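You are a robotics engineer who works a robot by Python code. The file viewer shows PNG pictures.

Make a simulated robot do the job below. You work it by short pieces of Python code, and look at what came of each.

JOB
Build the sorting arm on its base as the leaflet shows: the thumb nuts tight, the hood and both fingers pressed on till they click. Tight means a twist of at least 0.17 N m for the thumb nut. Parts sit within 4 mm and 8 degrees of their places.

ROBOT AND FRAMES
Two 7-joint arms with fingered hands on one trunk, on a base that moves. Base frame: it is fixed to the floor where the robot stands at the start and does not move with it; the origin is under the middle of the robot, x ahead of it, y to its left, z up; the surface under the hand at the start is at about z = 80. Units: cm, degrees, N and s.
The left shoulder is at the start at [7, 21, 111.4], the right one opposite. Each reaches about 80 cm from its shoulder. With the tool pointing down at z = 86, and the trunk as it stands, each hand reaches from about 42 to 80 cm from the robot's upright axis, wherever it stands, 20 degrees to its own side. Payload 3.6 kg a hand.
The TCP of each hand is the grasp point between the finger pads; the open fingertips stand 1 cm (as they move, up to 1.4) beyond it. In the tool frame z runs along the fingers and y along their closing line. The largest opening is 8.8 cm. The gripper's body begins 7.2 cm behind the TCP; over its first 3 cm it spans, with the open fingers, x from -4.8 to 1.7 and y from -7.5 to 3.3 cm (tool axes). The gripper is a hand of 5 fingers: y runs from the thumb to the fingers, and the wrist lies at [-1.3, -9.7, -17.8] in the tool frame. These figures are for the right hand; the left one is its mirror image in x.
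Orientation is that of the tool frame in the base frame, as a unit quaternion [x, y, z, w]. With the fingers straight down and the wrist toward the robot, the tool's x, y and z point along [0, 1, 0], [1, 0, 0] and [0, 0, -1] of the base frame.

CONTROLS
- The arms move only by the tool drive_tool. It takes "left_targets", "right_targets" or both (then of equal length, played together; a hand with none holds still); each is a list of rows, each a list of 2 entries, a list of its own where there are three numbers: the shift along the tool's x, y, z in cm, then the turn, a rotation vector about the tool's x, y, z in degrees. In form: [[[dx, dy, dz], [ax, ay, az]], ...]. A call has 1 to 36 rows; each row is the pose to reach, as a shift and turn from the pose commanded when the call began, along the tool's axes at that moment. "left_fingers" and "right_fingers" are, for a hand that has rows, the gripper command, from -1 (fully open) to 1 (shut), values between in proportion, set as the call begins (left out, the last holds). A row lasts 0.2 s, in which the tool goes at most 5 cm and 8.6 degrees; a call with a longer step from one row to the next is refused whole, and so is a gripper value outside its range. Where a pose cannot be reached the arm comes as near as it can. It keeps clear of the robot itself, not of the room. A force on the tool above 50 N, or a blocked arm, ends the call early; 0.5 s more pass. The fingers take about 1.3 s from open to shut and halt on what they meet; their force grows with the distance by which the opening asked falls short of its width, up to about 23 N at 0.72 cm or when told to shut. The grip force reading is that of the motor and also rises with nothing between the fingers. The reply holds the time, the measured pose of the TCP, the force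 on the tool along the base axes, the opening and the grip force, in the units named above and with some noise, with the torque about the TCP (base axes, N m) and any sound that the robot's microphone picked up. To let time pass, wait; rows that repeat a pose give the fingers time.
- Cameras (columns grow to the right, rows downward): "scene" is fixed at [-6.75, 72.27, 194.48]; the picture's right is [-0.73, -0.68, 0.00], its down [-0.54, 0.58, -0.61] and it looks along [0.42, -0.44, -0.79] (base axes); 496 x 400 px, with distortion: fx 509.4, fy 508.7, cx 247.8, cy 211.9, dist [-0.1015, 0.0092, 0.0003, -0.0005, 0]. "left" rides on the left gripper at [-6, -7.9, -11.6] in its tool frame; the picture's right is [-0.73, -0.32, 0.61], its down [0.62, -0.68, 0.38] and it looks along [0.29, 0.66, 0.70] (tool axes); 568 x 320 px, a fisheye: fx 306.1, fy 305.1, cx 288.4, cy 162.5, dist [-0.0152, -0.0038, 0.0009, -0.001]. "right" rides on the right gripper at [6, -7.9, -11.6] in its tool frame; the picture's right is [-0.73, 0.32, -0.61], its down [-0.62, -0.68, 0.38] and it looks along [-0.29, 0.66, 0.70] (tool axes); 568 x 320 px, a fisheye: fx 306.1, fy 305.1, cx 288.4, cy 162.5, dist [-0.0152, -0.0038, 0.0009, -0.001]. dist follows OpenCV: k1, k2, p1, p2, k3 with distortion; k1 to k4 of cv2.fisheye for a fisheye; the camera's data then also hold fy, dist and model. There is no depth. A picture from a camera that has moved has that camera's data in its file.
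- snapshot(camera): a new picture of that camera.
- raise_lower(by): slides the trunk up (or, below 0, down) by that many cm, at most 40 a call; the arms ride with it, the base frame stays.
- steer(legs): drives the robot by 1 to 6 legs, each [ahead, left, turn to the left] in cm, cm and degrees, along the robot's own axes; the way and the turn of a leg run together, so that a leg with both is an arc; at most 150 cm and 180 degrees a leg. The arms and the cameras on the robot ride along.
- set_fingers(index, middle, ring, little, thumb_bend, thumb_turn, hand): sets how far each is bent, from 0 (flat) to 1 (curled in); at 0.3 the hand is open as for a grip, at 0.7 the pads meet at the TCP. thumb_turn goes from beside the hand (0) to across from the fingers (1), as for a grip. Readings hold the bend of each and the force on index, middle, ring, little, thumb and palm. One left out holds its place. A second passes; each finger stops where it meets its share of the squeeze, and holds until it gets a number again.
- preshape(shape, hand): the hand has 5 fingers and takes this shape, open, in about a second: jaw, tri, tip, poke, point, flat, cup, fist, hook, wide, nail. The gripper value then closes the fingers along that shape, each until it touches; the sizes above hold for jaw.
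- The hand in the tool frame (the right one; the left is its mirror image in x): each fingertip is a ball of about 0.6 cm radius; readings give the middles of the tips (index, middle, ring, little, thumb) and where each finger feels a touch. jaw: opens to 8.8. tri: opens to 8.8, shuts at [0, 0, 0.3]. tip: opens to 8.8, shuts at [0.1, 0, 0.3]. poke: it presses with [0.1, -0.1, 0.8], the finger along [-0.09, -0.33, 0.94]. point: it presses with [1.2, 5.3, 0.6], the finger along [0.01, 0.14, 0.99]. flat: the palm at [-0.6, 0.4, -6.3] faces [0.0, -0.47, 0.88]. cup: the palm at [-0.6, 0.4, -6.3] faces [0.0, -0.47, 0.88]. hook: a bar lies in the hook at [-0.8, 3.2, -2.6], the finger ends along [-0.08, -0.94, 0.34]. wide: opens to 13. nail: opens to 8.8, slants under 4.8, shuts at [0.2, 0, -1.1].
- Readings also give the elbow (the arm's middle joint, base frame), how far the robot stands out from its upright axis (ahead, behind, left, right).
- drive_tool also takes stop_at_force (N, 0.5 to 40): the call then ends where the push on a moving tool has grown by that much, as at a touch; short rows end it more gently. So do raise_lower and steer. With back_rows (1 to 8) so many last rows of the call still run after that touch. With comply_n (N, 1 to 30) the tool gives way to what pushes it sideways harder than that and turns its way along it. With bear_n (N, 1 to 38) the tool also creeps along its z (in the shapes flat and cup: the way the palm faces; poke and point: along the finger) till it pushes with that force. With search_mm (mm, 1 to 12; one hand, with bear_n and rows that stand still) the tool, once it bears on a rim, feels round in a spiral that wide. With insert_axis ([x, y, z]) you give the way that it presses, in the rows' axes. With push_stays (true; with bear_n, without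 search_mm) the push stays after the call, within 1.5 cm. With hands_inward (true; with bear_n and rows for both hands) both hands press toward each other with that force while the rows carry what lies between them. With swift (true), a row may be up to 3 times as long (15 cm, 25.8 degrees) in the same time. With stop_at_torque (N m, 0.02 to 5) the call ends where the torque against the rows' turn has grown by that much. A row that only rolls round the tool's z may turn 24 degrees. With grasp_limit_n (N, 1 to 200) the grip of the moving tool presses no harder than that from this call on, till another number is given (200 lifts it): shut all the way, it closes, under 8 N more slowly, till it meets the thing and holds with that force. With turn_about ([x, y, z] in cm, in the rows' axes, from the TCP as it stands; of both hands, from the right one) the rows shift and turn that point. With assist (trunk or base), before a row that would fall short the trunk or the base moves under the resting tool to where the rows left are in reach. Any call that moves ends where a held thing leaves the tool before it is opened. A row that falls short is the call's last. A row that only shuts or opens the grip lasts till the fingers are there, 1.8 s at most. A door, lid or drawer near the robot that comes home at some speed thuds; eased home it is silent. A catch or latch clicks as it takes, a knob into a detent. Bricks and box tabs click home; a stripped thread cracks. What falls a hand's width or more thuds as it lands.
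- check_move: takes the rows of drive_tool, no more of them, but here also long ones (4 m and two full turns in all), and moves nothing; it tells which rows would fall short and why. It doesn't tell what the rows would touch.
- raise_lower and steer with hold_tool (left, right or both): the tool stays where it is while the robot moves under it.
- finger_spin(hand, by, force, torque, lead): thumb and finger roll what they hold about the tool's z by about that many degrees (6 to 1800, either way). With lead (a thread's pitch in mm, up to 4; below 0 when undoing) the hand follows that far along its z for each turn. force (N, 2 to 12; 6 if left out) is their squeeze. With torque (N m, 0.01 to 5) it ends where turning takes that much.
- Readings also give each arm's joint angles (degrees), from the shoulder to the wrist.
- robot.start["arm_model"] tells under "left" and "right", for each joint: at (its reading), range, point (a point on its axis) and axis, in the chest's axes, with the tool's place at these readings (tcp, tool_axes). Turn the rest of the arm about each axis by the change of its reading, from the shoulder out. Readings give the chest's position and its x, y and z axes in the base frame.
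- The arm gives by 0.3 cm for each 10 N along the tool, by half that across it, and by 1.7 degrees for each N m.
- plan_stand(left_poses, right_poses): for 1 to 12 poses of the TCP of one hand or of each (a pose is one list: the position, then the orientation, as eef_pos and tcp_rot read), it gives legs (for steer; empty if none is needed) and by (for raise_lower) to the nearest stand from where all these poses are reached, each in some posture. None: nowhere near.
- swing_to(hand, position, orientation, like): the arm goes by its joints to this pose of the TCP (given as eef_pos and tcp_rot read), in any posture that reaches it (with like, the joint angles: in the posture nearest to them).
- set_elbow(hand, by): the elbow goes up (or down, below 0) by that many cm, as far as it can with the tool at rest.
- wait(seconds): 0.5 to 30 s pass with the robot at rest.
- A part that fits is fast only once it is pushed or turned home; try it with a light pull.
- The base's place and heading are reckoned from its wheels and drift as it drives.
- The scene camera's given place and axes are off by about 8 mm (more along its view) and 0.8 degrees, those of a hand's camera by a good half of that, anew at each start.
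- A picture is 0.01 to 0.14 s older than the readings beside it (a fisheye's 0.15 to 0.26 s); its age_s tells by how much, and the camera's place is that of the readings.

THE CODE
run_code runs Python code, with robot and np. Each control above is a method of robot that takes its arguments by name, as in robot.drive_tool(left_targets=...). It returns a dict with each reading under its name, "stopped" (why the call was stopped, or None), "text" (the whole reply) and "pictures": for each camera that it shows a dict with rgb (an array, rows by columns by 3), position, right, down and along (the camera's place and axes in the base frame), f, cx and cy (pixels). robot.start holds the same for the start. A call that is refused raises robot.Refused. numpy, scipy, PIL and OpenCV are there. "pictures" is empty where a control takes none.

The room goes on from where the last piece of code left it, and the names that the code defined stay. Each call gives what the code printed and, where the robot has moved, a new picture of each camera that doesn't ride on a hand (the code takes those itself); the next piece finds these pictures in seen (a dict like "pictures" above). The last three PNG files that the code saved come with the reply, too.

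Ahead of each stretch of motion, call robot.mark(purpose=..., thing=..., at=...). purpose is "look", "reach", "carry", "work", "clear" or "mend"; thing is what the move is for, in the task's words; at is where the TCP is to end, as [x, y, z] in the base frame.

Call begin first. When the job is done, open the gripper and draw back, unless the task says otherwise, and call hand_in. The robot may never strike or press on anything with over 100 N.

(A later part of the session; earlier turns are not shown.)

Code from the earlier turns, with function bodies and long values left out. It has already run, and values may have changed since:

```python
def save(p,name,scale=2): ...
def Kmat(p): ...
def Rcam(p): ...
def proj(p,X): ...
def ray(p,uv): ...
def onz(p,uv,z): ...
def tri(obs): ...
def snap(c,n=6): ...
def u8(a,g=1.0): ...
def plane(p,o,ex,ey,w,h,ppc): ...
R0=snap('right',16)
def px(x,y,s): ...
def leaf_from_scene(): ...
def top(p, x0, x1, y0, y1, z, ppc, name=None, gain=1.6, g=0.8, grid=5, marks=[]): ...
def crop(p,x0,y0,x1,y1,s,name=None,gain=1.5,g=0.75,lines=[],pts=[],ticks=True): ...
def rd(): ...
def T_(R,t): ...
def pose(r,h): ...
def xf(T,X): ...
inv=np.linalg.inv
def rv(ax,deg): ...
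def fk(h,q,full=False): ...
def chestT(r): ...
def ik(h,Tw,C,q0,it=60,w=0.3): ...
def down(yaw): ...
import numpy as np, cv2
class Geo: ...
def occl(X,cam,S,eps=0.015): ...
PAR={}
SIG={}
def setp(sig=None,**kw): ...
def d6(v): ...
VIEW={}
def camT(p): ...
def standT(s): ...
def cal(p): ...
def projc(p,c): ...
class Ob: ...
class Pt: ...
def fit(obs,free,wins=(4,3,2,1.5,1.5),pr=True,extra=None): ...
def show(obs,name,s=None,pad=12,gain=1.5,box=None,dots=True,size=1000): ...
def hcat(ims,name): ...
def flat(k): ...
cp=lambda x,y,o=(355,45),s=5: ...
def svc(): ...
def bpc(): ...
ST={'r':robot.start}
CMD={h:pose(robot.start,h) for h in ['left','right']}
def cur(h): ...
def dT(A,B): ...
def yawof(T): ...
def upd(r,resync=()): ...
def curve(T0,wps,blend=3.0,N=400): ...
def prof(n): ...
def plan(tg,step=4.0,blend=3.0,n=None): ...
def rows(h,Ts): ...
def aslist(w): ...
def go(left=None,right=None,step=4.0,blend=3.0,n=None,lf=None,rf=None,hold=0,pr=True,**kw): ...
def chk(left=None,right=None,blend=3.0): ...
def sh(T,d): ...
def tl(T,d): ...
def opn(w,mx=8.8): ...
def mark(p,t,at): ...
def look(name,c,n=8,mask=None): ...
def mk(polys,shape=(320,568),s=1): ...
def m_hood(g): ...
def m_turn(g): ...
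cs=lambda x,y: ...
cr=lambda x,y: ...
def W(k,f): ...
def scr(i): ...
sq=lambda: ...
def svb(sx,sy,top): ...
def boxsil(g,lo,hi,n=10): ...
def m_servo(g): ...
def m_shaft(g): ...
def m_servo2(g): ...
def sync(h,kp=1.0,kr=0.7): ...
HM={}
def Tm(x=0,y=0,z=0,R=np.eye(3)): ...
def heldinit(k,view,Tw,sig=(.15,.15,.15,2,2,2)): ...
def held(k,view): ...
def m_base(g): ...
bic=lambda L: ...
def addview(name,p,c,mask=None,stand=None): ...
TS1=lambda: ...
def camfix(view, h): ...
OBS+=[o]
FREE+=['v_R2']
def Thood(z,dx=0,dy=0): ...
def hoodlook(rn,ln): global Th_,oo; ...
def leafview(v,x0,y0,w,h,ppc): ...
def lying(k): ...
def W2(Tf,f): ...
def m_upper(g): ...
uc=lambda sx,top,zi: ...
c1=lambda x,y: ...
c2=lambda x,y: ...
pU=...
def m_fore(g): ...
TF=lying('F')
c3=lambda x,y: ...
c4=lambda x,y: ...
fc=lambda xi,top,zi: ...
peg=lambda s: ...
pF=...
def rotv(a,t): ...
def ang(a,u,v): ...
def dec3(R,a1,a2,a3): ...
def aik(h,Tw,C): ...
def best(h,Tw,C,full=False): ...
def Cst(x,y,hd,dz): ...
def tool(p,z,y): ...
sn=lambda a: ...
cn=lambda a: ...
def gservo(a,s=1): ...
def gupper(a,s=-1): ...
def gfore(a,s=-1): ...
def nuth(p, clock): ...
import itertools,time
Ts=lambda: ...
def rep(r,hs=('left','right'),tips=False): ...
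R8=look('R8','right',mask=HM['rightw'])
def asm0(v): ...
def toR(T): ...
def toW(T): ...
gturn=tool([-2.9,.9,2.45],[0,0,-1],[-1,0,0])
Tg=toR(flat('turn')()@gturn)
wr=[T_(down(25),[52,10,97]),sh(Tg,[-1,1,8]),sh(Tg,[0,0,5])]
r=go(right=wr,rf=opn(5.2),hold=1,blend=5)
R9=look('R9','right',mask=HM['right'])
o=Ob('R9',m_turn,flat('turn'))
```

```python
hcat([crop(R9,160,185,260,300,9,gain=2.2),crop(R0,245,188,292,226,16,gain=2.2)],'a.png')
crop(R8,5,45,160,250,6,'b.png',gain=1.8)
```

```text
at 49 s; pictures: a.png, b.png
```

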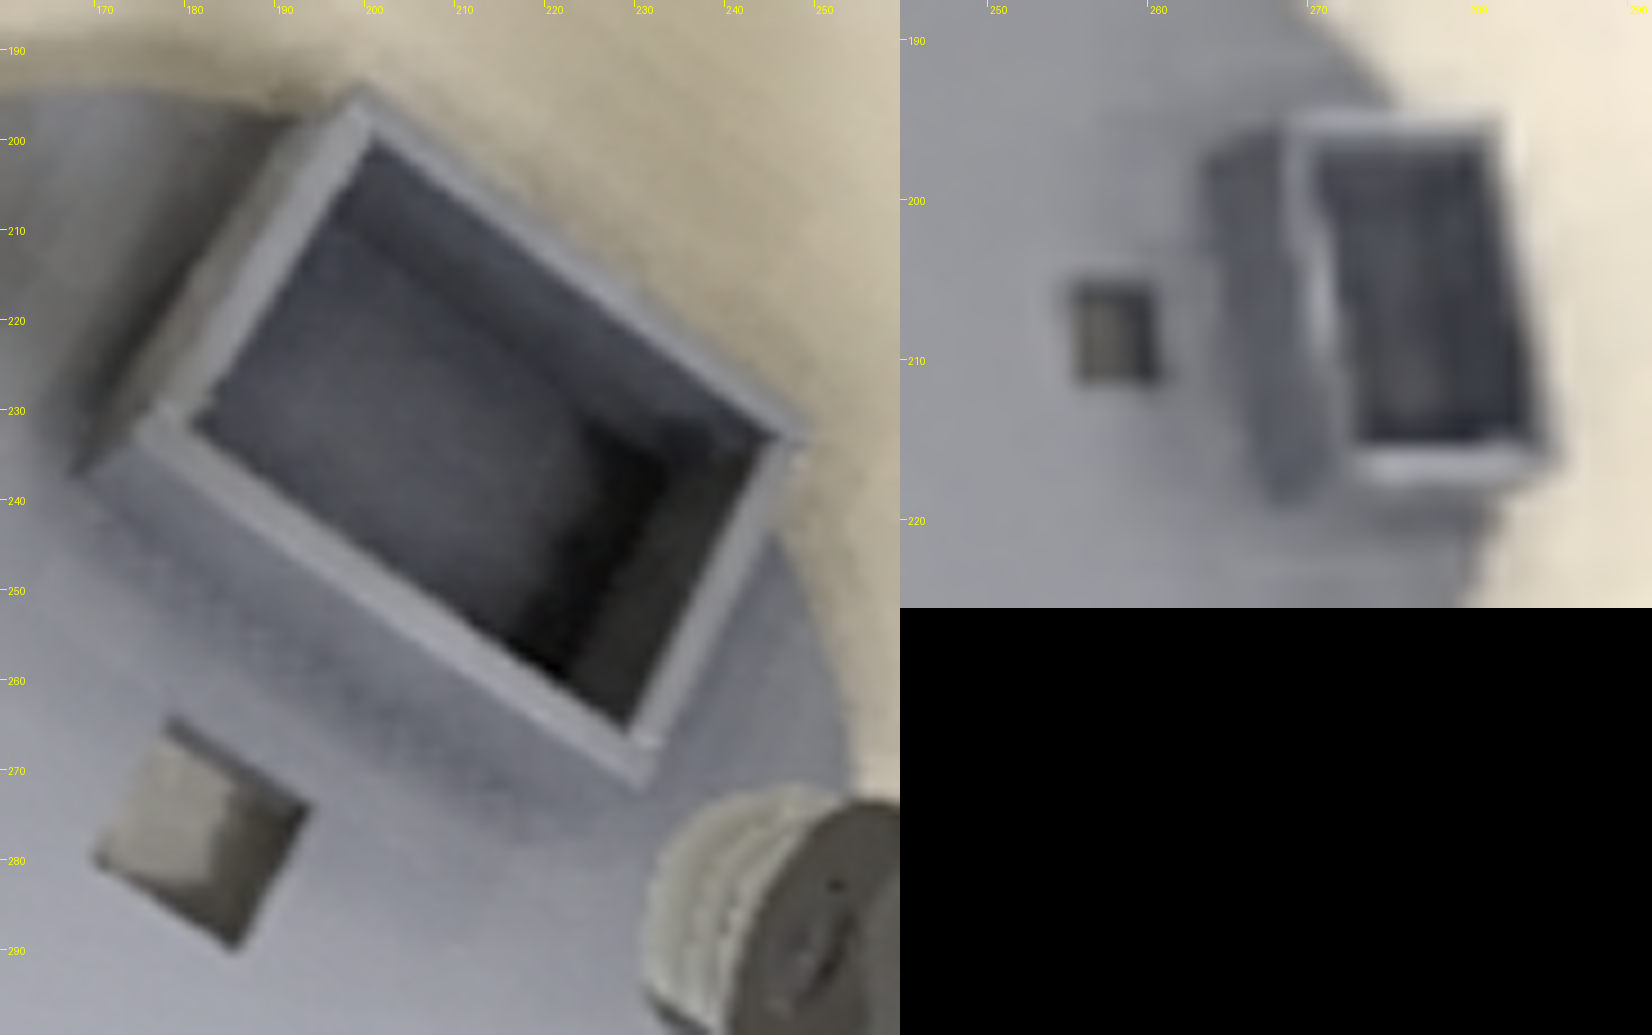

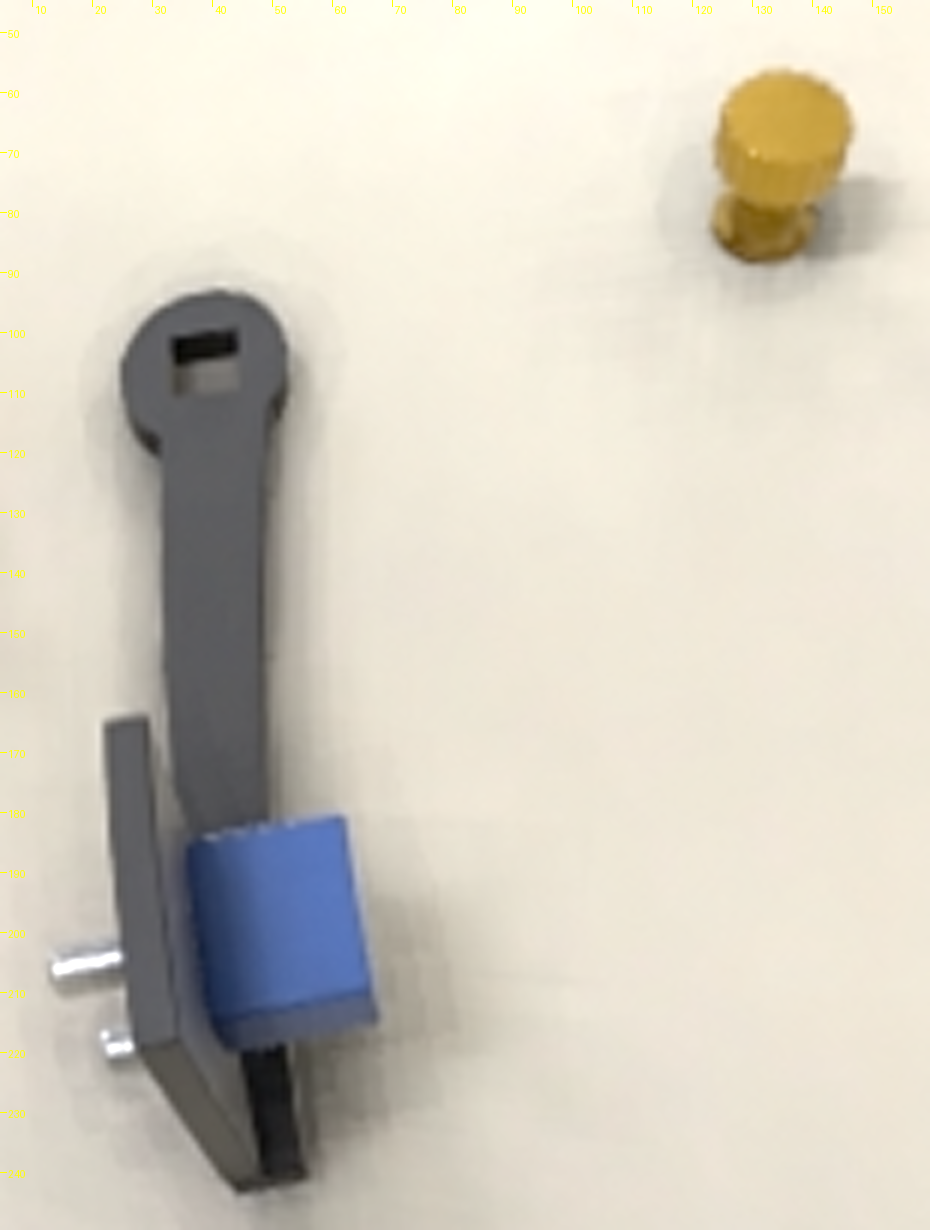

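```python
setp(.3,tq=[-2.95,1.53,2.0,2.6,.28]);setp([.3,.15,.05],tt=[5.3,.65,.6])
def m_turn(g):
    R,H,a=PAR['tt'];cx,wx,wy,hp,t=PAR['tq'];g.circ([0,0,H],R,n=60);g.circ([0,0,0],R,n=60);g.S.append(('c',np.zeros(3),R,0,H,'z'));g.rect([-a,-a],[a,a],H,n=5)
    g.rect([cx-wx,-wy],[cx+wx,wy],hp,n=8);g.rect([cx-wx+t,-wy+t],[cx+wx-t,wy-t],hp,n=10);g.solid([cx-wx,-wy,H],[cx+wx,wy,hp])
def tqc(inn,order=[(-1,-1),(-1,1),(1,1),(1,-1)]):
    return lambda:[[PAR['tq'][0]+sx*(PAR['tq'][1]-inn*PAR['tq'][4]),sy*(PAR['tq'][2]-inn*PAR['tq'][4]),PAR['tq'][3]] for sx,sy in order]
thc=lambda:[[sx*PAR['tt'][2],sy*PAR['tt'][2],PAR['tt'][1]] for sx,sy in [(-1,-1),(-1,1),(1,1),(1,-1)]]
OBS=[o for o in OBS if not (isinstance(o,Ob) and o.model.__name__=='m_turn') and not (isinstance(o,Pt) and o.v['name']=='R0' and len(o.uv)==4)]
pT=[Pt('R9',W('turn',tqc(0)),[[199.7,194],[250,232.5],[230.5,272.5],[174,232.5]]),Pt('R9',W('turn',tqc(1)),[[201,199],[246.5,233],[229.5,266.5],[180,231.5]]),Pt('R9',W('turn',thc),[[178.5,263.5],[194.5,274],[186,290.5],[169.5,280]]),
    Pt('R0',W('turn',tqc(1)),[[281.2,196.5],[284.3,215.3],[273,215.3],[270,196.7]])]
oT=[Ob('R9',m_turn,flat('turn')),Ob('R0',m_turn,flat('turn')),Ob('S1',m_turn,flat('turn'),w=.3)]
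setp([1,.3,.4,.3,.3],fm=[11.1,1.1,3.0,1.1,2.0]);setp([.4,.4,.3,.3,.1],fg=[11.1,2.8,1.35,1.1,.25])
def m_fore(g):
    R,t,a,b0,b1=PAR['fh'];x0,x1,D,z0,z1=PAR['fp'];mx,mw,my,mh,ml=PAR['fm'];px_,py,ps,ph,pr=PAR['fg']
    g.cyl([0,0,0],R,0,t,ax='y',n=30,ns=0);g.rect([-a,-a],[a,a],t,'y',4);g.rect([-a,-a],[a,a],0,'y',4)
    g.box([x0,0,z0],[x1,D,z1],n=8,nv=2);boxsil(g,[mx-mw,my-mh,z0-ml],[mx+mw,my+mh,z0],6)
    for s in (-1,1): g.cyl([px_,py+s*ps,0],pr,z1,z1+ph,caps=(0,0),ns=3)
    zb=PAR['fz'][0]
    for s in (-1,1):
        for y in (0,t): g.seg([1.3,y,s*b0],[x0-.3,y,zb+s*b1],14)
    for f in np.linspace(.1,.95,12): w=(b0+(b1-b0)*f)*.95;g.solid([x0*f-.45,0,zb*f-w],[x0*f+.45,t,zb*f+w])
peg=lambda s:(lambda:[PAR['fg'][0],PAR['fg'][1]+s*PAR['fg'][2],PAR['fp'][4]+PAR['fg'][3]])
for i,s in [(2,1),(3,-1),(10,1),(11,-1)]: pF[i].Xf=W2(TF,peg(s))
c5=lambda x,y:cp(x,y,(5,45),6)
fhc=lambda y:(lambda:[[sx*PAR['fh'][2],PAR['fh'][1]*y,sz*PAR['fh'][2]] for sx,sz in [(-1,1),(-1,-1),(1,-1),(1,1)]])
mbc=lambda sx,sy,b:(lambda:[PAR['fm'][0]+sx*PAR['fm'][1],PAR['fm'][2]+sy*PAR['fm'][3],PAR['fp'][3]-b*PAR['fm'][4]])
pF+=[Pt('R8',W2(TF,fhc(1)),[c5(171,335),c5(238,327),c5(241,388),c5(174,397)]),Pt('R8',W2(TF,fc(0,1,1)),c5(104,720)),Pt('R8',W2(TF,fc(0,1,0)),c5(147,714)),Pt('R8',W2(TF,fc(1,1,1)),c5(135,1048)),Pt('R8',W2(TF,fc(1,1,0)),c5(176,1040)),Pt('R8',W2(TF,fc(1,0,1)),c5(238,1192)),
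     Pt('R8',W2(TF,peg(1)),c5(52,968)),Pt('R8',W2(TF,peg(-1)),c5(103,1046)),Pt('R8',W2(TF,mbc(-1,1,1)),c5(345,815)),Pt('R8',W2(TF,mbc(1,1,1)),c5(368,985)),Pt('R8',W2(TF,mbc(1,-1,1)),c5(379,1022)),Pt('L0',W2(TF,mbc(1,1,1)),c4(1282,88)),Pt('L0',W2(TF,mbc(-1,1,1)),c4(1175,234)),Pt('L14',W2(TF,lambda:[0,PAR['fh'][1],0]),px(1019,558,2))]
setp([.15,.3,.3,.15,.15,.15],nt=[1.15,2.0,3.1,.65,.95,.3])  # head r, head bottom, top, stem r, flange r, flange h
def m_nut(g):
    R,h0,h1,rs,rf,hf=PAR['nt'];g.cyl([0,0,0],R,h0,h1,n=30,ns=4);g.cyl([0,0,0],rs,hf,h0,caps=(0,0),ns=4);g.cyl([0,0,0],rf,0,hf,n=24,ns=0,caps=(1,0))
setp([2,2,1e-3],N1=[30.1,12.2,0],N2=[40.1,49.2,0],N3=[52.3,-22.1,0])
ntop=lambda:[0,0,PAR['nt'][2]]
pN=[Pt('R8',W('N2',ntop),c5(787,117)),Pt('R8',W('N2',lambda:[0,0,0]),c5(765,225),1),Pt('L14',W('N2',ntop),px(869,496,2)),Pt('S1',W('N2',ntop),cs(114,1172),1),Pt('S1',W('N1',ntop),cs(784,802),1),Pt('S1',W('N3',ntop),cs(859,245),1)]
FREE=[k for k in FREE if k!='tp']+['tq','st1','v_R8','v_R9','v_L14','F','fp','fm','fg','fh','fz','N1','N2','N3','nt','U','up']
fit([o for o in OBS if isinstance(o,Pt)]+pT+pF+pN+pU,['tq','tt','turn','st1','v_R8','v_R9','v_L14','F','fp','fm','fg','fh','N1','N2','N3','nt'],wins=(1,1),pr=False)
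oF=[Ob('L0',m_fore,TF),Ob('S3',m_fore,TF,w=.3),Ob('R8',m_fore,TF),Ob('L14',m_fore,TF)];oN=[Ob('R8',m_nut,flat('N2')),Ob('L14',m_nut,flat('N2'))]
OBS+=pT+pF+pN+pU+oT+oF+oN
t0=time.time();fit(OBS,FREE,wins=(2,1.2),pr=False);print(time.time()-t0)
for k in ['cam_left','cam_right','zt','base','st1','turn','tt','tq','F','fp','fm','fg','fh','fz','nt','N1','N2','N3','v_R8','v_R9']: print(k,PAR[k],end='; ')
hcat([show([oT[0]],None,size=600),show([oF[2]],None,size=700),show([oN[0]],None,size=400)],'a.png')
```

```text
54.22498822212219
cam_left [-0.45  0.07  0.81  0.04  0.13  0.46]; cam_right [ 0.49 -0.34  0.64  0.02  0.1  -0.36]; zt [80.17]; base [ 44.71  16.53 -76.67]; st1 [-0.11  0.21 -0.05 -0.09 -0.06  0.08]; turn [ 75.4  -15.75 127.66]; tt [5.27 0.77 0.6 ]; tq [-3.07  1.53  2.05  2.36  0.27]; F [ 31.37  43.68 -71.58]; fp [ 9.06 12.86  5.79  0.34  0.88]; fm [10.74  1.1   2.99  0.64  2.18]; fg [11.21  3.15  1.34  1.14  0.18]; fh [1.47 0.59 0.6  0.98 0.7 ]; fz [0.09]; nt [1.14 1.72 2.75 0.62 0.92 0.3 ]; N1 [30.38 12.08  0.  ]; N2 [40.38 49.12  0.  ]; N3 [ 52.38 -21.98   0.  ]; v_R8 [-0.05 -0.    0.03  0.01 -0.1   0.03]; v_R9 [ 0.03 -0.04 -0.01  0.05  0.01  0.01];
at 49 s; pictures: a.png
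```

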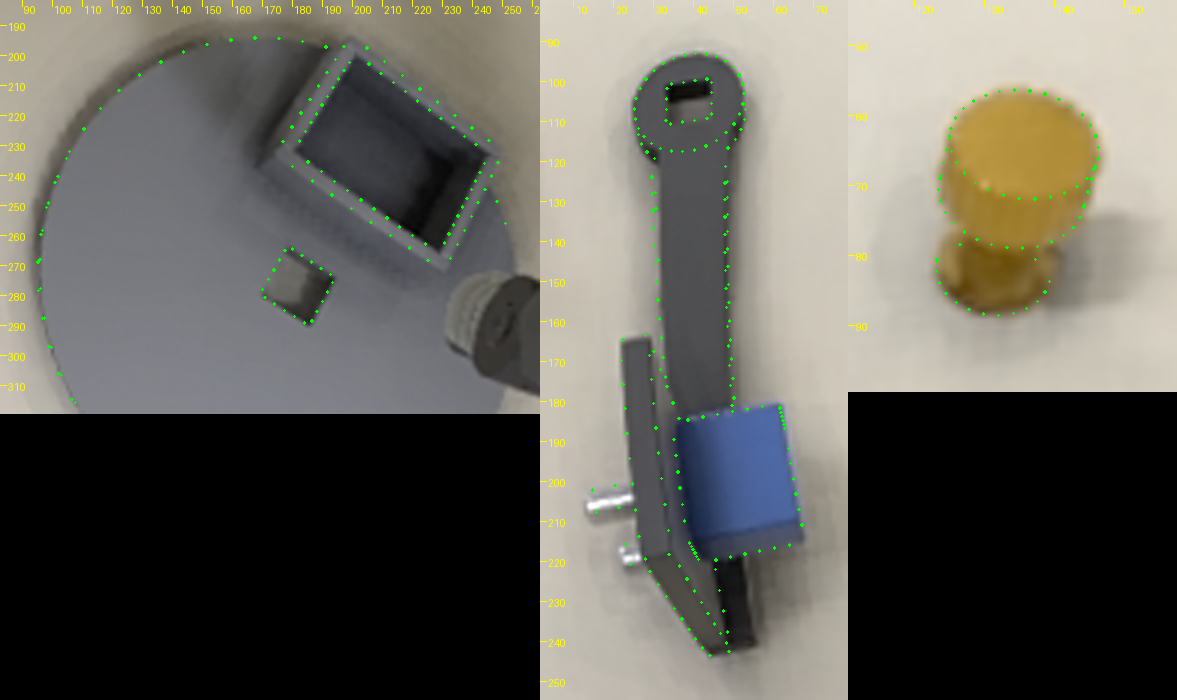

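```python
def fixT(view):
    # maps the robot's reckoned frame to true places, as this view's fit has it
    p=VIEW[view];return camT(p)@inv(p['T0']@d6(PAR['cam_'+p['c']]))
sync('right');sync('left')
gturn=tool([-3.07,1.0,2.0],[0,0,-1],[-1,0,0])
Tg=inv(fixT('R9'))@flat('turn')()@gturn
mark('reach','turntable',Tg)
r=go(right=[sh(Tg,[0,0,2.5]),Tg],step=1.6,blend=1,hold=1,rf=opn(4.8))
R10=look('R10','right',mask=HM['right'])
o=Ob('R10',m_turn,flat('turn'));fit([o],['v_R10'],wins=(6,3,1.5));print(PAR['v_R10'])
print('tool vs grasp',dT(flat('turn')()@gturn,fixT('R10')@cur('right')))
show([o],'a.png',box=(100,100,380,320),s=3)
```

```text
right pos [ 76.68 -19.04  82.09] z [ 0.  0. -1.] yaw -52.3 F [0.7, 0.7, 0.3] M [0.03, -0.02, 0.03] w 4.76 gf 0.0 q [80, 35, -118, 61, 58, -64, 112] dcmd [ 0.13  0.12 -0.01 -0.08  0.16 -0.11]
R10:105/0.28
[ 0.01 -0.04 -0.07  0.01  0.05  0.06]
tool vs grasp [ 0.15  0.07 -0.04 -0.09  0.15 -0.04]
at 51 s; pictures: scene, a.png
```

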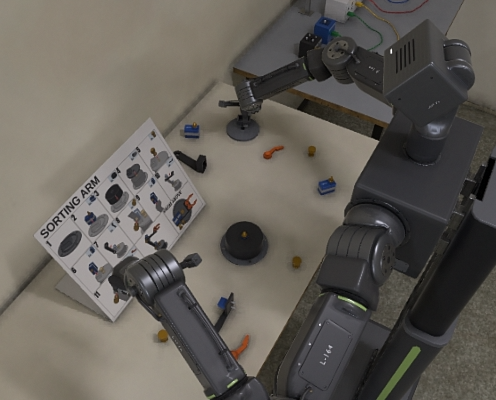

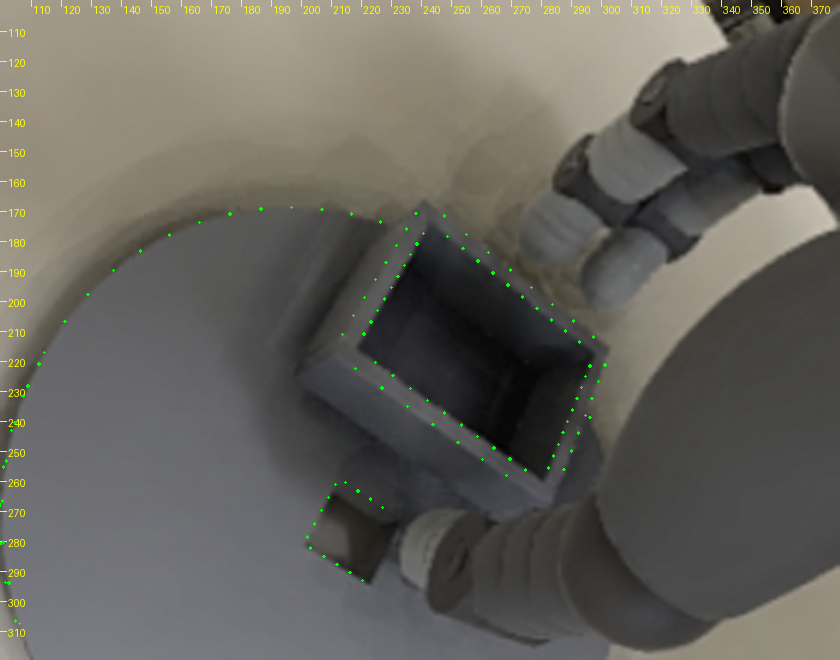

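```python
sync('right')
r=go(right=CMD['right'],rf=1.0,n=1,grasp_limit_n=20)
HM['right2']=mk([[(567,146),(381,92),(310,106),(262,160),(262,182),(280,203),(310,205),(300,235),(295,245),(245,248),(225,260),(225,319),(567,319)]])
R11=look('R11','right',mask=HM['right2'],n=4);PAR['v_R11']=PAR['v_R10'].copy()
heldinit('hT','R11',flat('turn')(),sig=(.3,.3,.3,3,3,3))
fit([Ob('R11',m_turn,held('hT','R11'))],['hT'],wins=(5,3,1.5))
sync('right')
G=inv(held('hT','R11')())@fixT('R11')@CMD['right']
Tt=lambda z:toR(Tm(0,0,z)@G)
mid=T_(down(35),[56,2,92])
wr=[sh(CMD['right'],[0,0,7]),mid,Tt(8.5),Tt(6.9)]
rr=chk(right=wr,blend=4)
if 'every row is in reach' in rr['text']:
    mark('carry','turntable',Tt(4.25))
    r=go(right=wr,step=3.8,blend=4,hold=1)
    R12=look('R12','right',mask=HM['right2'])
    Tq=held('hT','R12')
    oo=[Ob('R12',m_turn,Tq),Ob('R12',m_hood,Ts,occ=[(m_turn,Tq),(m_servo2,TS1)]),Ob('R12',m_base,flat('base'),occ=[(m_turn,Tq),(m_hood,Ts)]),Ob('R12',m_shaft,TS1,occ=[(m_hood,Ts)])]
    show(oo,'a.png',box=(60,120,360,320),s=5)
```

```text
right pos [ 76.68 -19.06  82.06] z [ 0.  0. -1.] yaw -52.3 F [0.17, 0.17, 0.02] M [0.0, 0.01, 0.0] w 2.54 gf 20.4 q [80, 35, -118, 61, 58, -64, 112] dcmd [-0.01  0.02  0.03 -0.17  0.12 -0.03]
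  touch [[0.88, 1.47, 0.28], [-0.78, 1.43, 0.25], None, None, [-0.01, -1.7, 0.15]] [9.0, 8.3, 0.0, 0.0, 17.3, 0.1]
R11:91/0.19
  hT [ 0.07  0.02  0.18 -0.66 -0.28  0.71] +- [0.02 0.01 0.04 0.47 0.51 0.42]
every row is in reach
right fingertips at the last pose, as now bent (base frame): [[43.7, 21.3, 88.8], [45.1, 21.6, 88.8], [47.0, 19.5, 94.0], [47.9, 19.6, 94.5], [45.3, 17.8, 88.9]]
right pos [44.85 19.7  89.15] z [ 0.    0.01 -1.  ] yaw 102.3 F [-0.7, 0.9, -0.7] M [-0.01, -0.01, -0.01] w 2.21 gf 19.2 q [110, 0, -143, 104, 61, 2, 41] dcmd [ 0.06  0.09 -0.18 -0.1   0.13  0.29]
  touch [[0.8, 1.44, 0.25], [-0.73, 1.52, 0.23], None, None, [0.06, -1.65, 0.25]] [9.4, 9.2, 0.0, 0.0, 18.3, 0.0]
at 58 s; pictures: scene, a.png
```

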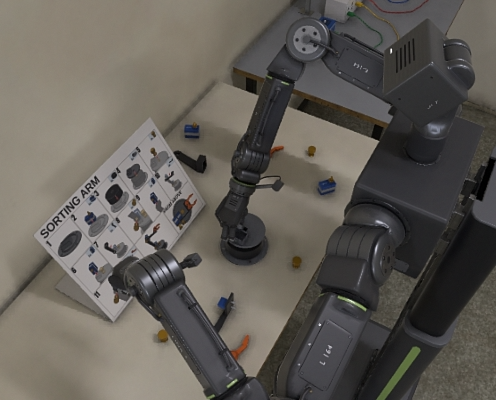

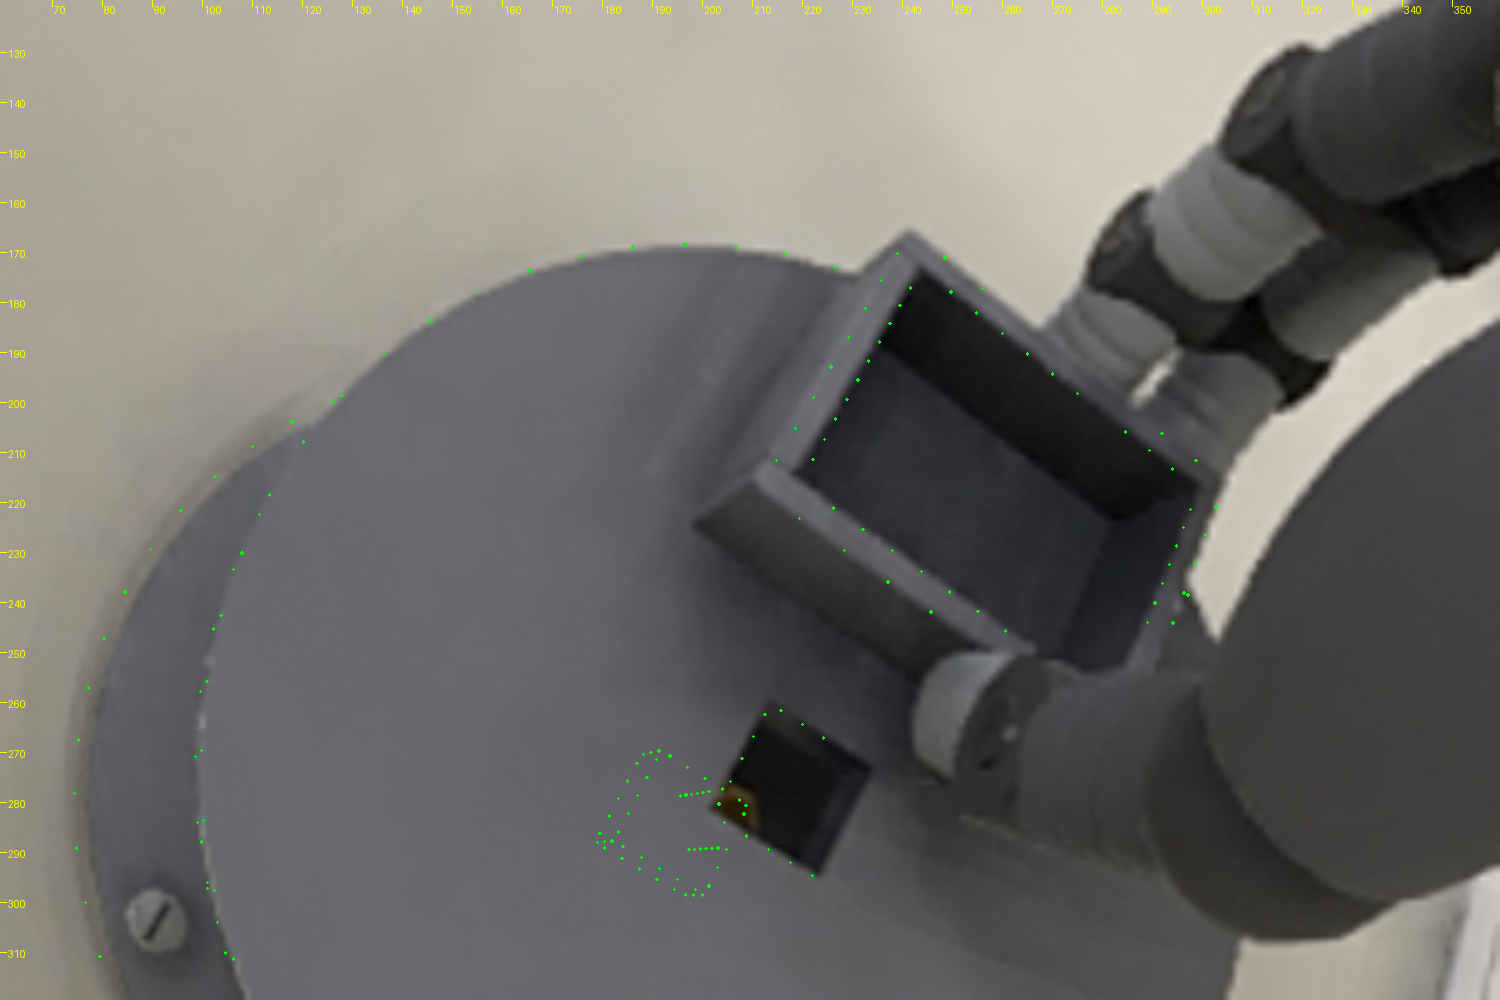

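```python
def turnlook(name,prev=None,take=True,wins=(5,3,2,1.5)):
    global Tq,oo
    if take: look(name,'right',mask=HM['right2'])
    if prev: PAR['v_'+name]=PAR['v_'+prev].copy()
    SIG['v_'+name]=np.array([.15,.15,.15,.25,.25,.25])
    Tq=held('hT',name)
    oo=[Ob(name,m_turn,Tq),Ob(name,m_hood,Ts,occ=[(m_turn,Tq),(m_servo2,TS1)]),Ob(name,m_base,flat('base'),occ=[(m_turn,Tq),(m_hood,Ts)])]
    fit(oo,['hT','v_'+name],wins=wins);print(PAR['v_'+name],'turntable in base',dT(Tm(),Tq()))
PAR['hseat'][:]=0
turnlook('R12',take=False)
print('screw',[proj(cal('R12'),scr(i)()) for i in range(4)])
p=[Pt('R12',scr(3),[90.8,303.5],3)]
fit(oo+p,['hT','v_R12'],wins=(2,1.5));print(PAR['v_R12'],'turntable in base',dT(Tm(),Tq()),p[0].res())
```

```text
R12:93/0.23 R12:4/0.22 R12:12/0.41
  hT [ 0.03  0.03  0.14  1.23 -0.06  0.02] +- [0.02 0.01 0.03 0.45 0.39 0.36]
[-0.05 -0.08 -0.02  0.06 -0.06  0.05] turntable in base [-0.19 -0.22  6.98  1.7   0.27 -1.13]
screw [array([[199.85, 365.75]]), array([[243.25, 268.87]]), array([[152.78, 205.92]]), array([[ 91.01, 305.49]])]
R12:93/0.23 R12:2/0.33 R12:13/0.86 R12:2/0.11
  hT [ 0.03  0.03  0.14  1.23 -0.06  0.02] +- [0.02 0.01 0.03 0.45 0.39 0.37]
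[ 0.01 -0.04 -0.12  0.08 -0.11 -0.06] turntable in base [-0.11 -0.17  7.08  1.73  0.22 -1.02] [0.11 0.12]
at 58 s; pictures: none, as the robot has not moved
```

```python
sync('right');Fx=fixT('R12');G=inv(Tq())@Fx@CMD['right'];Tt=lambda z:inv(Fx)@Tm(0,0,z)@G
mark('carry','turntable',Tt(4.25))
r=go(right=[Tt(6.4),Tt(5.3)],step=.6,blend=.3,hold=1,stop_at_force=3)
turnlook('R13','R12')
os_=Ob('R13',m_shaft,TS1,occ=[(m_hood,Ts)])
hcat([show(oo+[os_],None,box=(60,160,320,320),s=4),show([os_,oo[0]],None,box=(190,245,250,305),s=10,gain=2.2)],'a.png')
```

```text
right pos [45.09 19.77 87.35] z [-0.02 -0.   -1.  ] yaw 103.6 F [-0.2, 0.0, -1.2] M [0.03, 0.02, -0.03] w 2.24 gf 20.2 q [109, -2, -145, 101, 48, 6, 54] dcmd [-0.07  0.1  -0.02  0.36 -0.01 -0.16]
  touch [[0.74, 1.5, 0.34], [-0.66, 1.54, 0.24], None, None, [0.03, -1.57, 0.18]] [9.3, 9.2, 0.1, 0.0, 18.5, 0.0]
R13:91/0.21 R13:0/0.00 R13:14/0.45
  hT [ 0.05  0.08  0.13  1.77 -0.39  0.81] +- [0.02 0.01 0.03 0.45 0.4  0.37]
[-0.12 -0.19 -0.02  0.15 -0.11  0.11] turntable in base [-0.15 -0.02  5.28  0.47 -0.3   0.97]
at 60 s; pictures: scene, a.png
```

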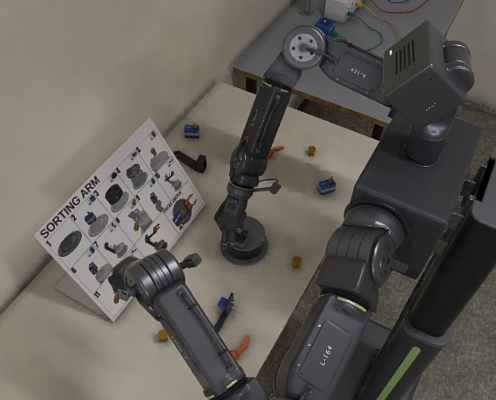

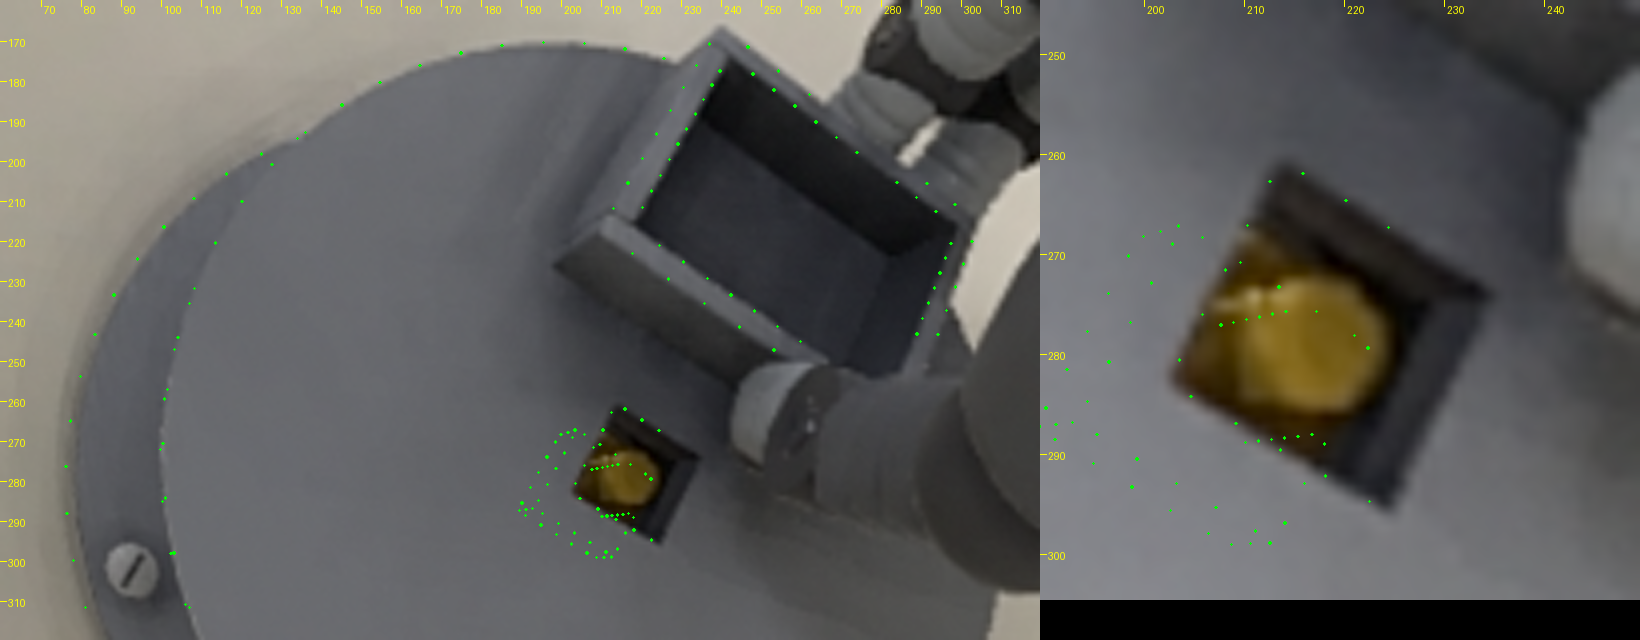

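```python
stud=lambda Tf:(lambda:xf(Tf(),[PAR['sv'][3],0,PAR['sv'][2]+PAR['sf'][5]]))
p=[Pt('R13',scr(3),[92.8,302],3),Pt('R13',stud(TS1),[218,279],4)]
fit(oo[:2]+p,['hT','v_R13'],wins=(2,1.5));print(PAR['v_R13'],'turntable in base',dT(Tm(),Tq()),[q.res() for q in p])
sync('right');Fx=fixT('R13');G=inv(Tq())@Fx@CMD['right'];Tt=lambda z:inv(Fx)@Tm(0,0,z)@G
r=go(right=[Tt(5.05),Tt(3.8)],step=.3,blend=.1,stop_at_force=4)
print('by hand',dT(Tm(),Fx@cur('right')@inv(G)))
turnlook('R14','R13')
os_=Ob('R14',m_shaft,TS1,occ=[(m_hood,Ts)])
hcat([show(oo+[os_],None,box=(60,160,320,320),s=4),show([os_,oo[0]],None,box=(190,245,250,305),s=10,gain=2.2,dots=False)],'a.png')
```

```text
R13:91/0.21 R13:0/0.00 R13:2/0.07 R13:2/0.02
  hT [ 0.05  0.08  0.13  1.77 -0.39  0.81] +- [0.02 0.01 0.03 0.45 0.4  0.37]
[-0.09 -0.15 -0.14  0.04 -0.15  0.14] turntable in base [-0.02 -0.    5.36  0.46 -0.4   0.89] [array([-0.12, -0.02]), array([ 0.04, -0.  ])]
STOPPED: stopped in row 9 (right hand): the force on the tool changed by as much as was asked; the commanded pose now lies on the row's line, as far along as the tool got
right pos [45.08 19.89 86.44] z [-0.03  0.01 -1.  ] yaw 102.6 F [1.3, -1.3, 0.1] M [-0.04, -0.04, -0.01] w 2.25 gf 19.8 q [106, -1, -145, 100, 48, 6, 54] dcmd [ 0.08  0.17 -0.63 -0.22  0.03 -0.02]
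  touch [[0.72, 1.46, 0.29], [-0.69, 1.44, 0.24], None, None, [0.07, -1.67, 0.23]] [10.1, 8.8, 0.0, 0.0, 19.4, 0.0]
by hand [-0.17 -0.05  4.43 -0.03  0.23  0.01]
R14:92/0.24 R14:0/0.00 R14:14/0.37
  hT [ 0.09  0.06  0.22  0.78 -1.28  1.  ] +- [0.02 0.01 0.03 0.45 0.4  0.38]
[-0.14 -0.1  -0.07  0.05 -0.14  0.08] turntable in base [-0.16  0.03  4.4  -1.1  -0.69  0.2 ]
at 62 s; pictures: scene, a.png
```

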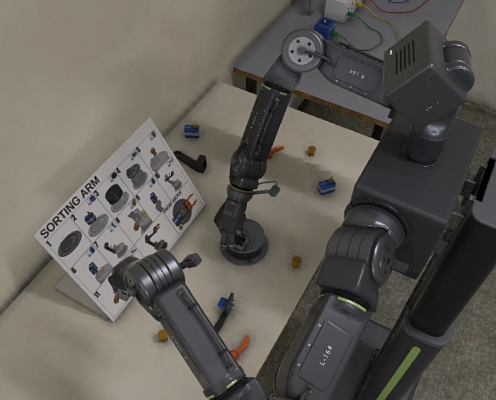

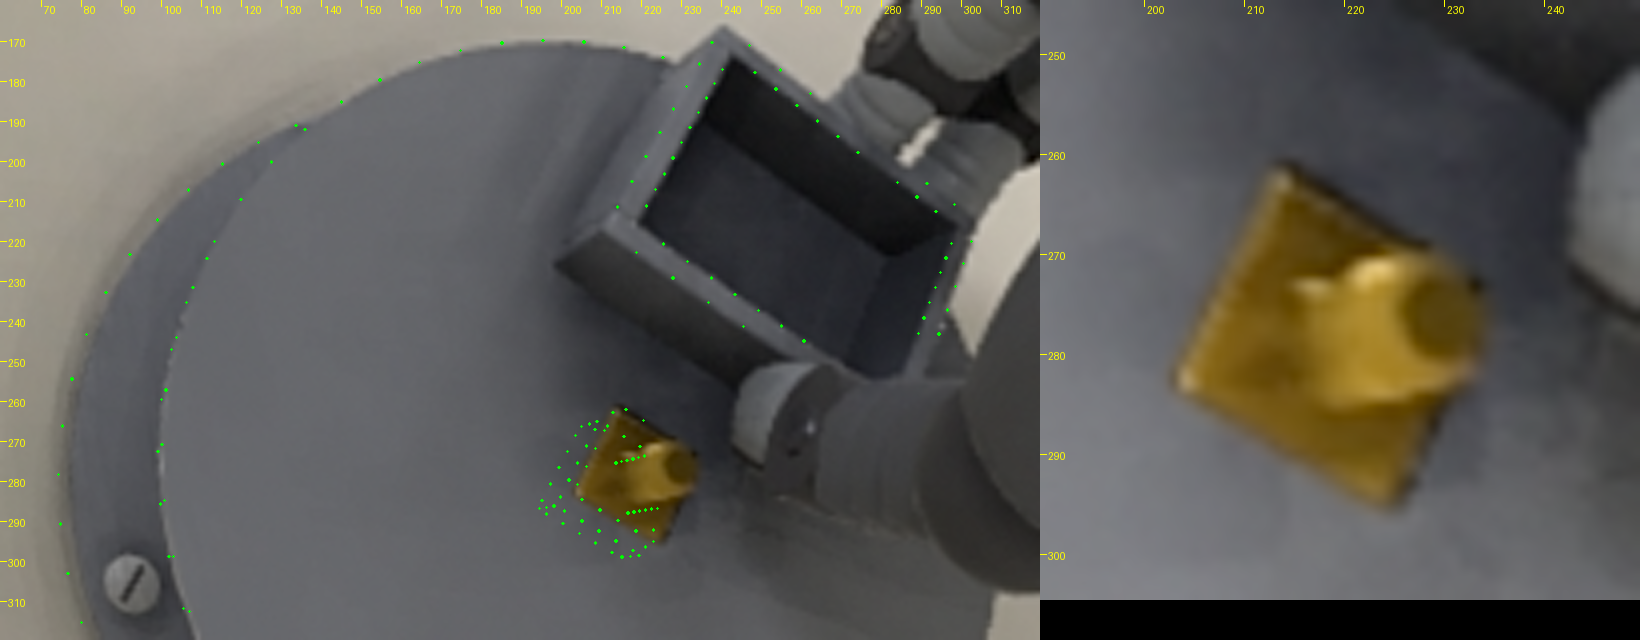

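```python
mark('work','turntable',cur('right'))
r=go(right=CMD['right'],n=4,bear_n=8)
mark('clear','turntable',sh(cur('right'),[0,0,6]))
go(right=sh(CMD['right'],[0,0,.35]),n=1,rf=opn(4.0),pr=False)
Tn=toR(T_(down(40),flat('N3')()[:3,3]+[0,0,2.55]))
wr=[sh(CMD['right'],[0,0,6.5]),T_(down(65),[50,-5,93]),sh(Tn,[0,0,5.5])]
rr=chk(right=wr,blend=4)
mark('reach','thumb nut',Tn)
r=go(right=wr,blend=4)
r=upd(robot.preshape(shape='tip',hand='right'));rep(r,['right'],True)
R15=look('R15','right',mask=HM['right']);S5=addview('S5',snap('scene',8),'scene')
o=Ob('R15',m_nut,flat('N3'))
show([o],'a.png',box=(0,0,568,320),s=2)
setp([.1,.1,.3,1,1,3],tseat=[0,0,4.3,0,0,0]);TT=lambda:Tm()@d6(PAR['tseat'])
show([Ob('S5',m_turn,TT)],'b.png',size=500)
```

```text
right pos [45.07 19.78 86.21] z [-0.03  0.01 -1.  ] yaw 102.6 F [0.78, 0.84, 3.94] M [-0.07, -0.05, 0.01] w 2.29 gf 20.1 q [106, -1, -145, 99, 48, 6, 53] dcmd [ 0.03 -0.11  0.23  0.   -0.    0.  ]
  touch [[0.73, 1.5, 0.29], [-0.69, 1.54, 0.33], None, None, [0.08, -1.66, 0.21]] [10.5, 9.8, 0.0, 0.1, 20.1, 0.0]
every row is in reach
right fingertips at the last pose, as now bent (base frame): [[53.5, -20.3, 87.5], [54.6, -21.4, 87.6], [53.5, -24.2, 93.4], [54.0, -25.0, 93.8], [50.7, -23.8, 87.7]]
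right pos [ 52.35 -22.28  87.9 ] z [-0.  0. -1.] yaw 39.8 F [0.6, 0.8, -0.6] M [0.01, 0.03, 0.01] w 3.94 gf 0.0 q [94, 95, -127, 124, 62, -27, 12] dcmd [-0.01 -0.12  0.3   0.06 -0.    0.08]
right pos [ 52.36 -22.28  87.88] z [-0.  0. -1.] yaw 39.8 F [0.5, 0.1, 0.5] M [-0.03, -0.01, -0.01] w 8.53 gf 0.0 q [94, 95, -127, 124, 62, -27, 12] dcmd [-0.02 -0.11  0.32  0.06 -0.    0.08]
  tips [[-0.04, 4.8, 0.25], [-0.74, -0.27, -3.68], [-2.08, -0.53, -4.59], [-3.08, -0.67, -5.27], [0.02, -4.91, 0.16]]
at 69 s; pictures: scene, a.png, b.png
```

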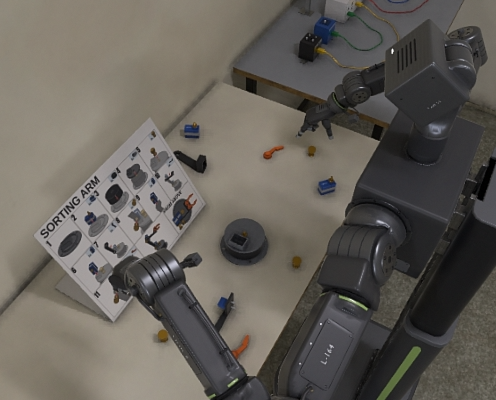

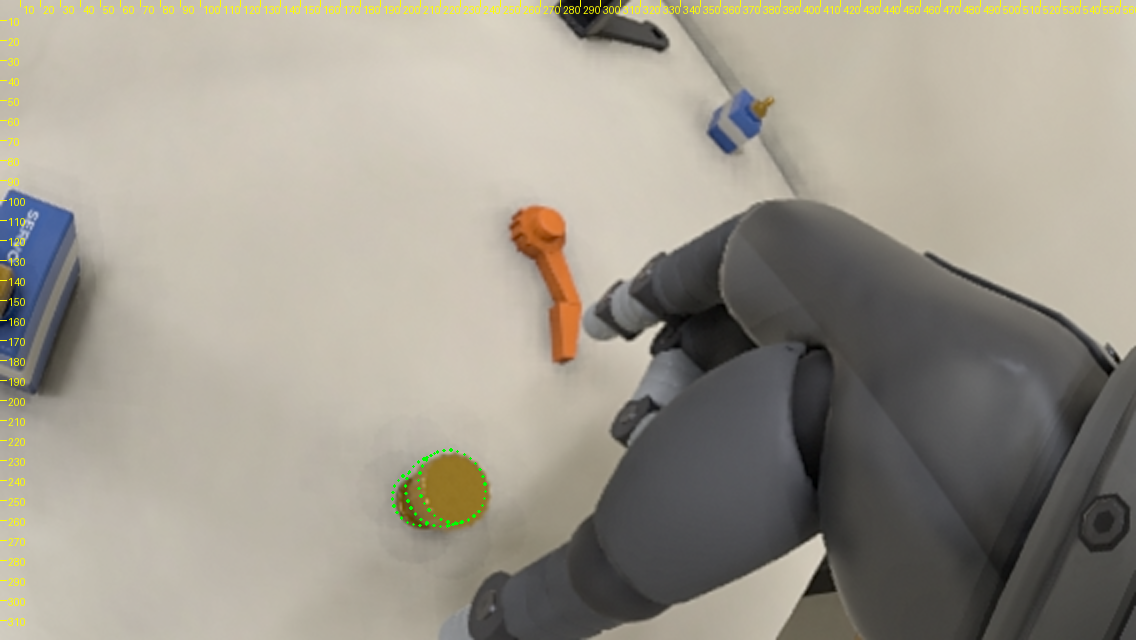

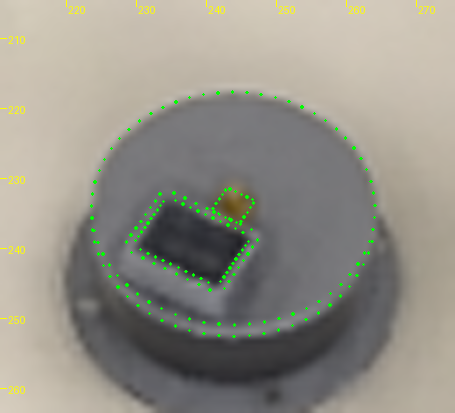

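```python
R15['mask']=mk([[(567,146),(381,92),(320,120),(288,160),(300,225),(295,257),(245,282),(215,305),(215,319),(567,319)]])
fit([o,Ob('R15',m_servo2,flat('B')),Ob('R15',m_servo2,flat('C'))],['N3','v_R15','B','C','nt'],wins=(4,3,1.5))
sync('right');Fx=fixT('R15')
Tn=inv(Fx)@T_(down(40),flat('N3')()[:3,3]+[0,0,2.5])
r=go(right=[sh(Tn,[0,0,2.5]),Tn],step=1.5,blend=1,hold=2,rf=opn(4.0))
R16=look('R16','right',mask=HM['right'])
o=Ob('R16',m_nut,flat('N3'));fit([o],['v_R16'],wins=(6,3,1.5));print(PAR['v_R16'])
print('nut in tool',dT(fixT('R16')@cur('right'),flat('N3')())[:3],r['right_fingertips'])
show([o],'a.png',box=(200,150,340,310),s=5)
```

```text
R15:65/0.19 R15:43/0.72 R15:121/0.17
  N3 [ 52.44 -22.1    0.  ] +- [0.12 0.11 0.  ]
  B [  40.22  -13.95 -119.61] +- [0.11 0.12 0.73]
  C [  85.52   -2.66 -140.11] +- [0.31 0.22 0.85]
  nt [1.15 1.77 2.81 0.65 0.91 0.3 ] +- [0.01 0.11 0.09 0.15 0.03 0.15]
right pos [ 52.64 -22.33  82.62] z [-0. -0. -1.] yaw 39.8 F [0.18, -0.03, -0.62] M [-0.01, -0.02, -0.01] w 3.91 gf 0.0 q [88, 87, -132, 117, 44, -17, 31] dcmd [-0.1   0.11 -0.04  0.18  0.09  0.08]
R16:63/0.37
[-0.18  0.07 -0.13 -0.07 -0.15  0.04]
nut in tool [-0.04  0.13  2.4 ] [[0.02, 2.59, 0.41], [-0.63, -0.24, -3.87], [-2.08, -0.53, -4.59], [-3.08, -0.67, -5.27], [0.03, -2.65, 0.33]]
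at 71 s; pictures: scene, a.png
```

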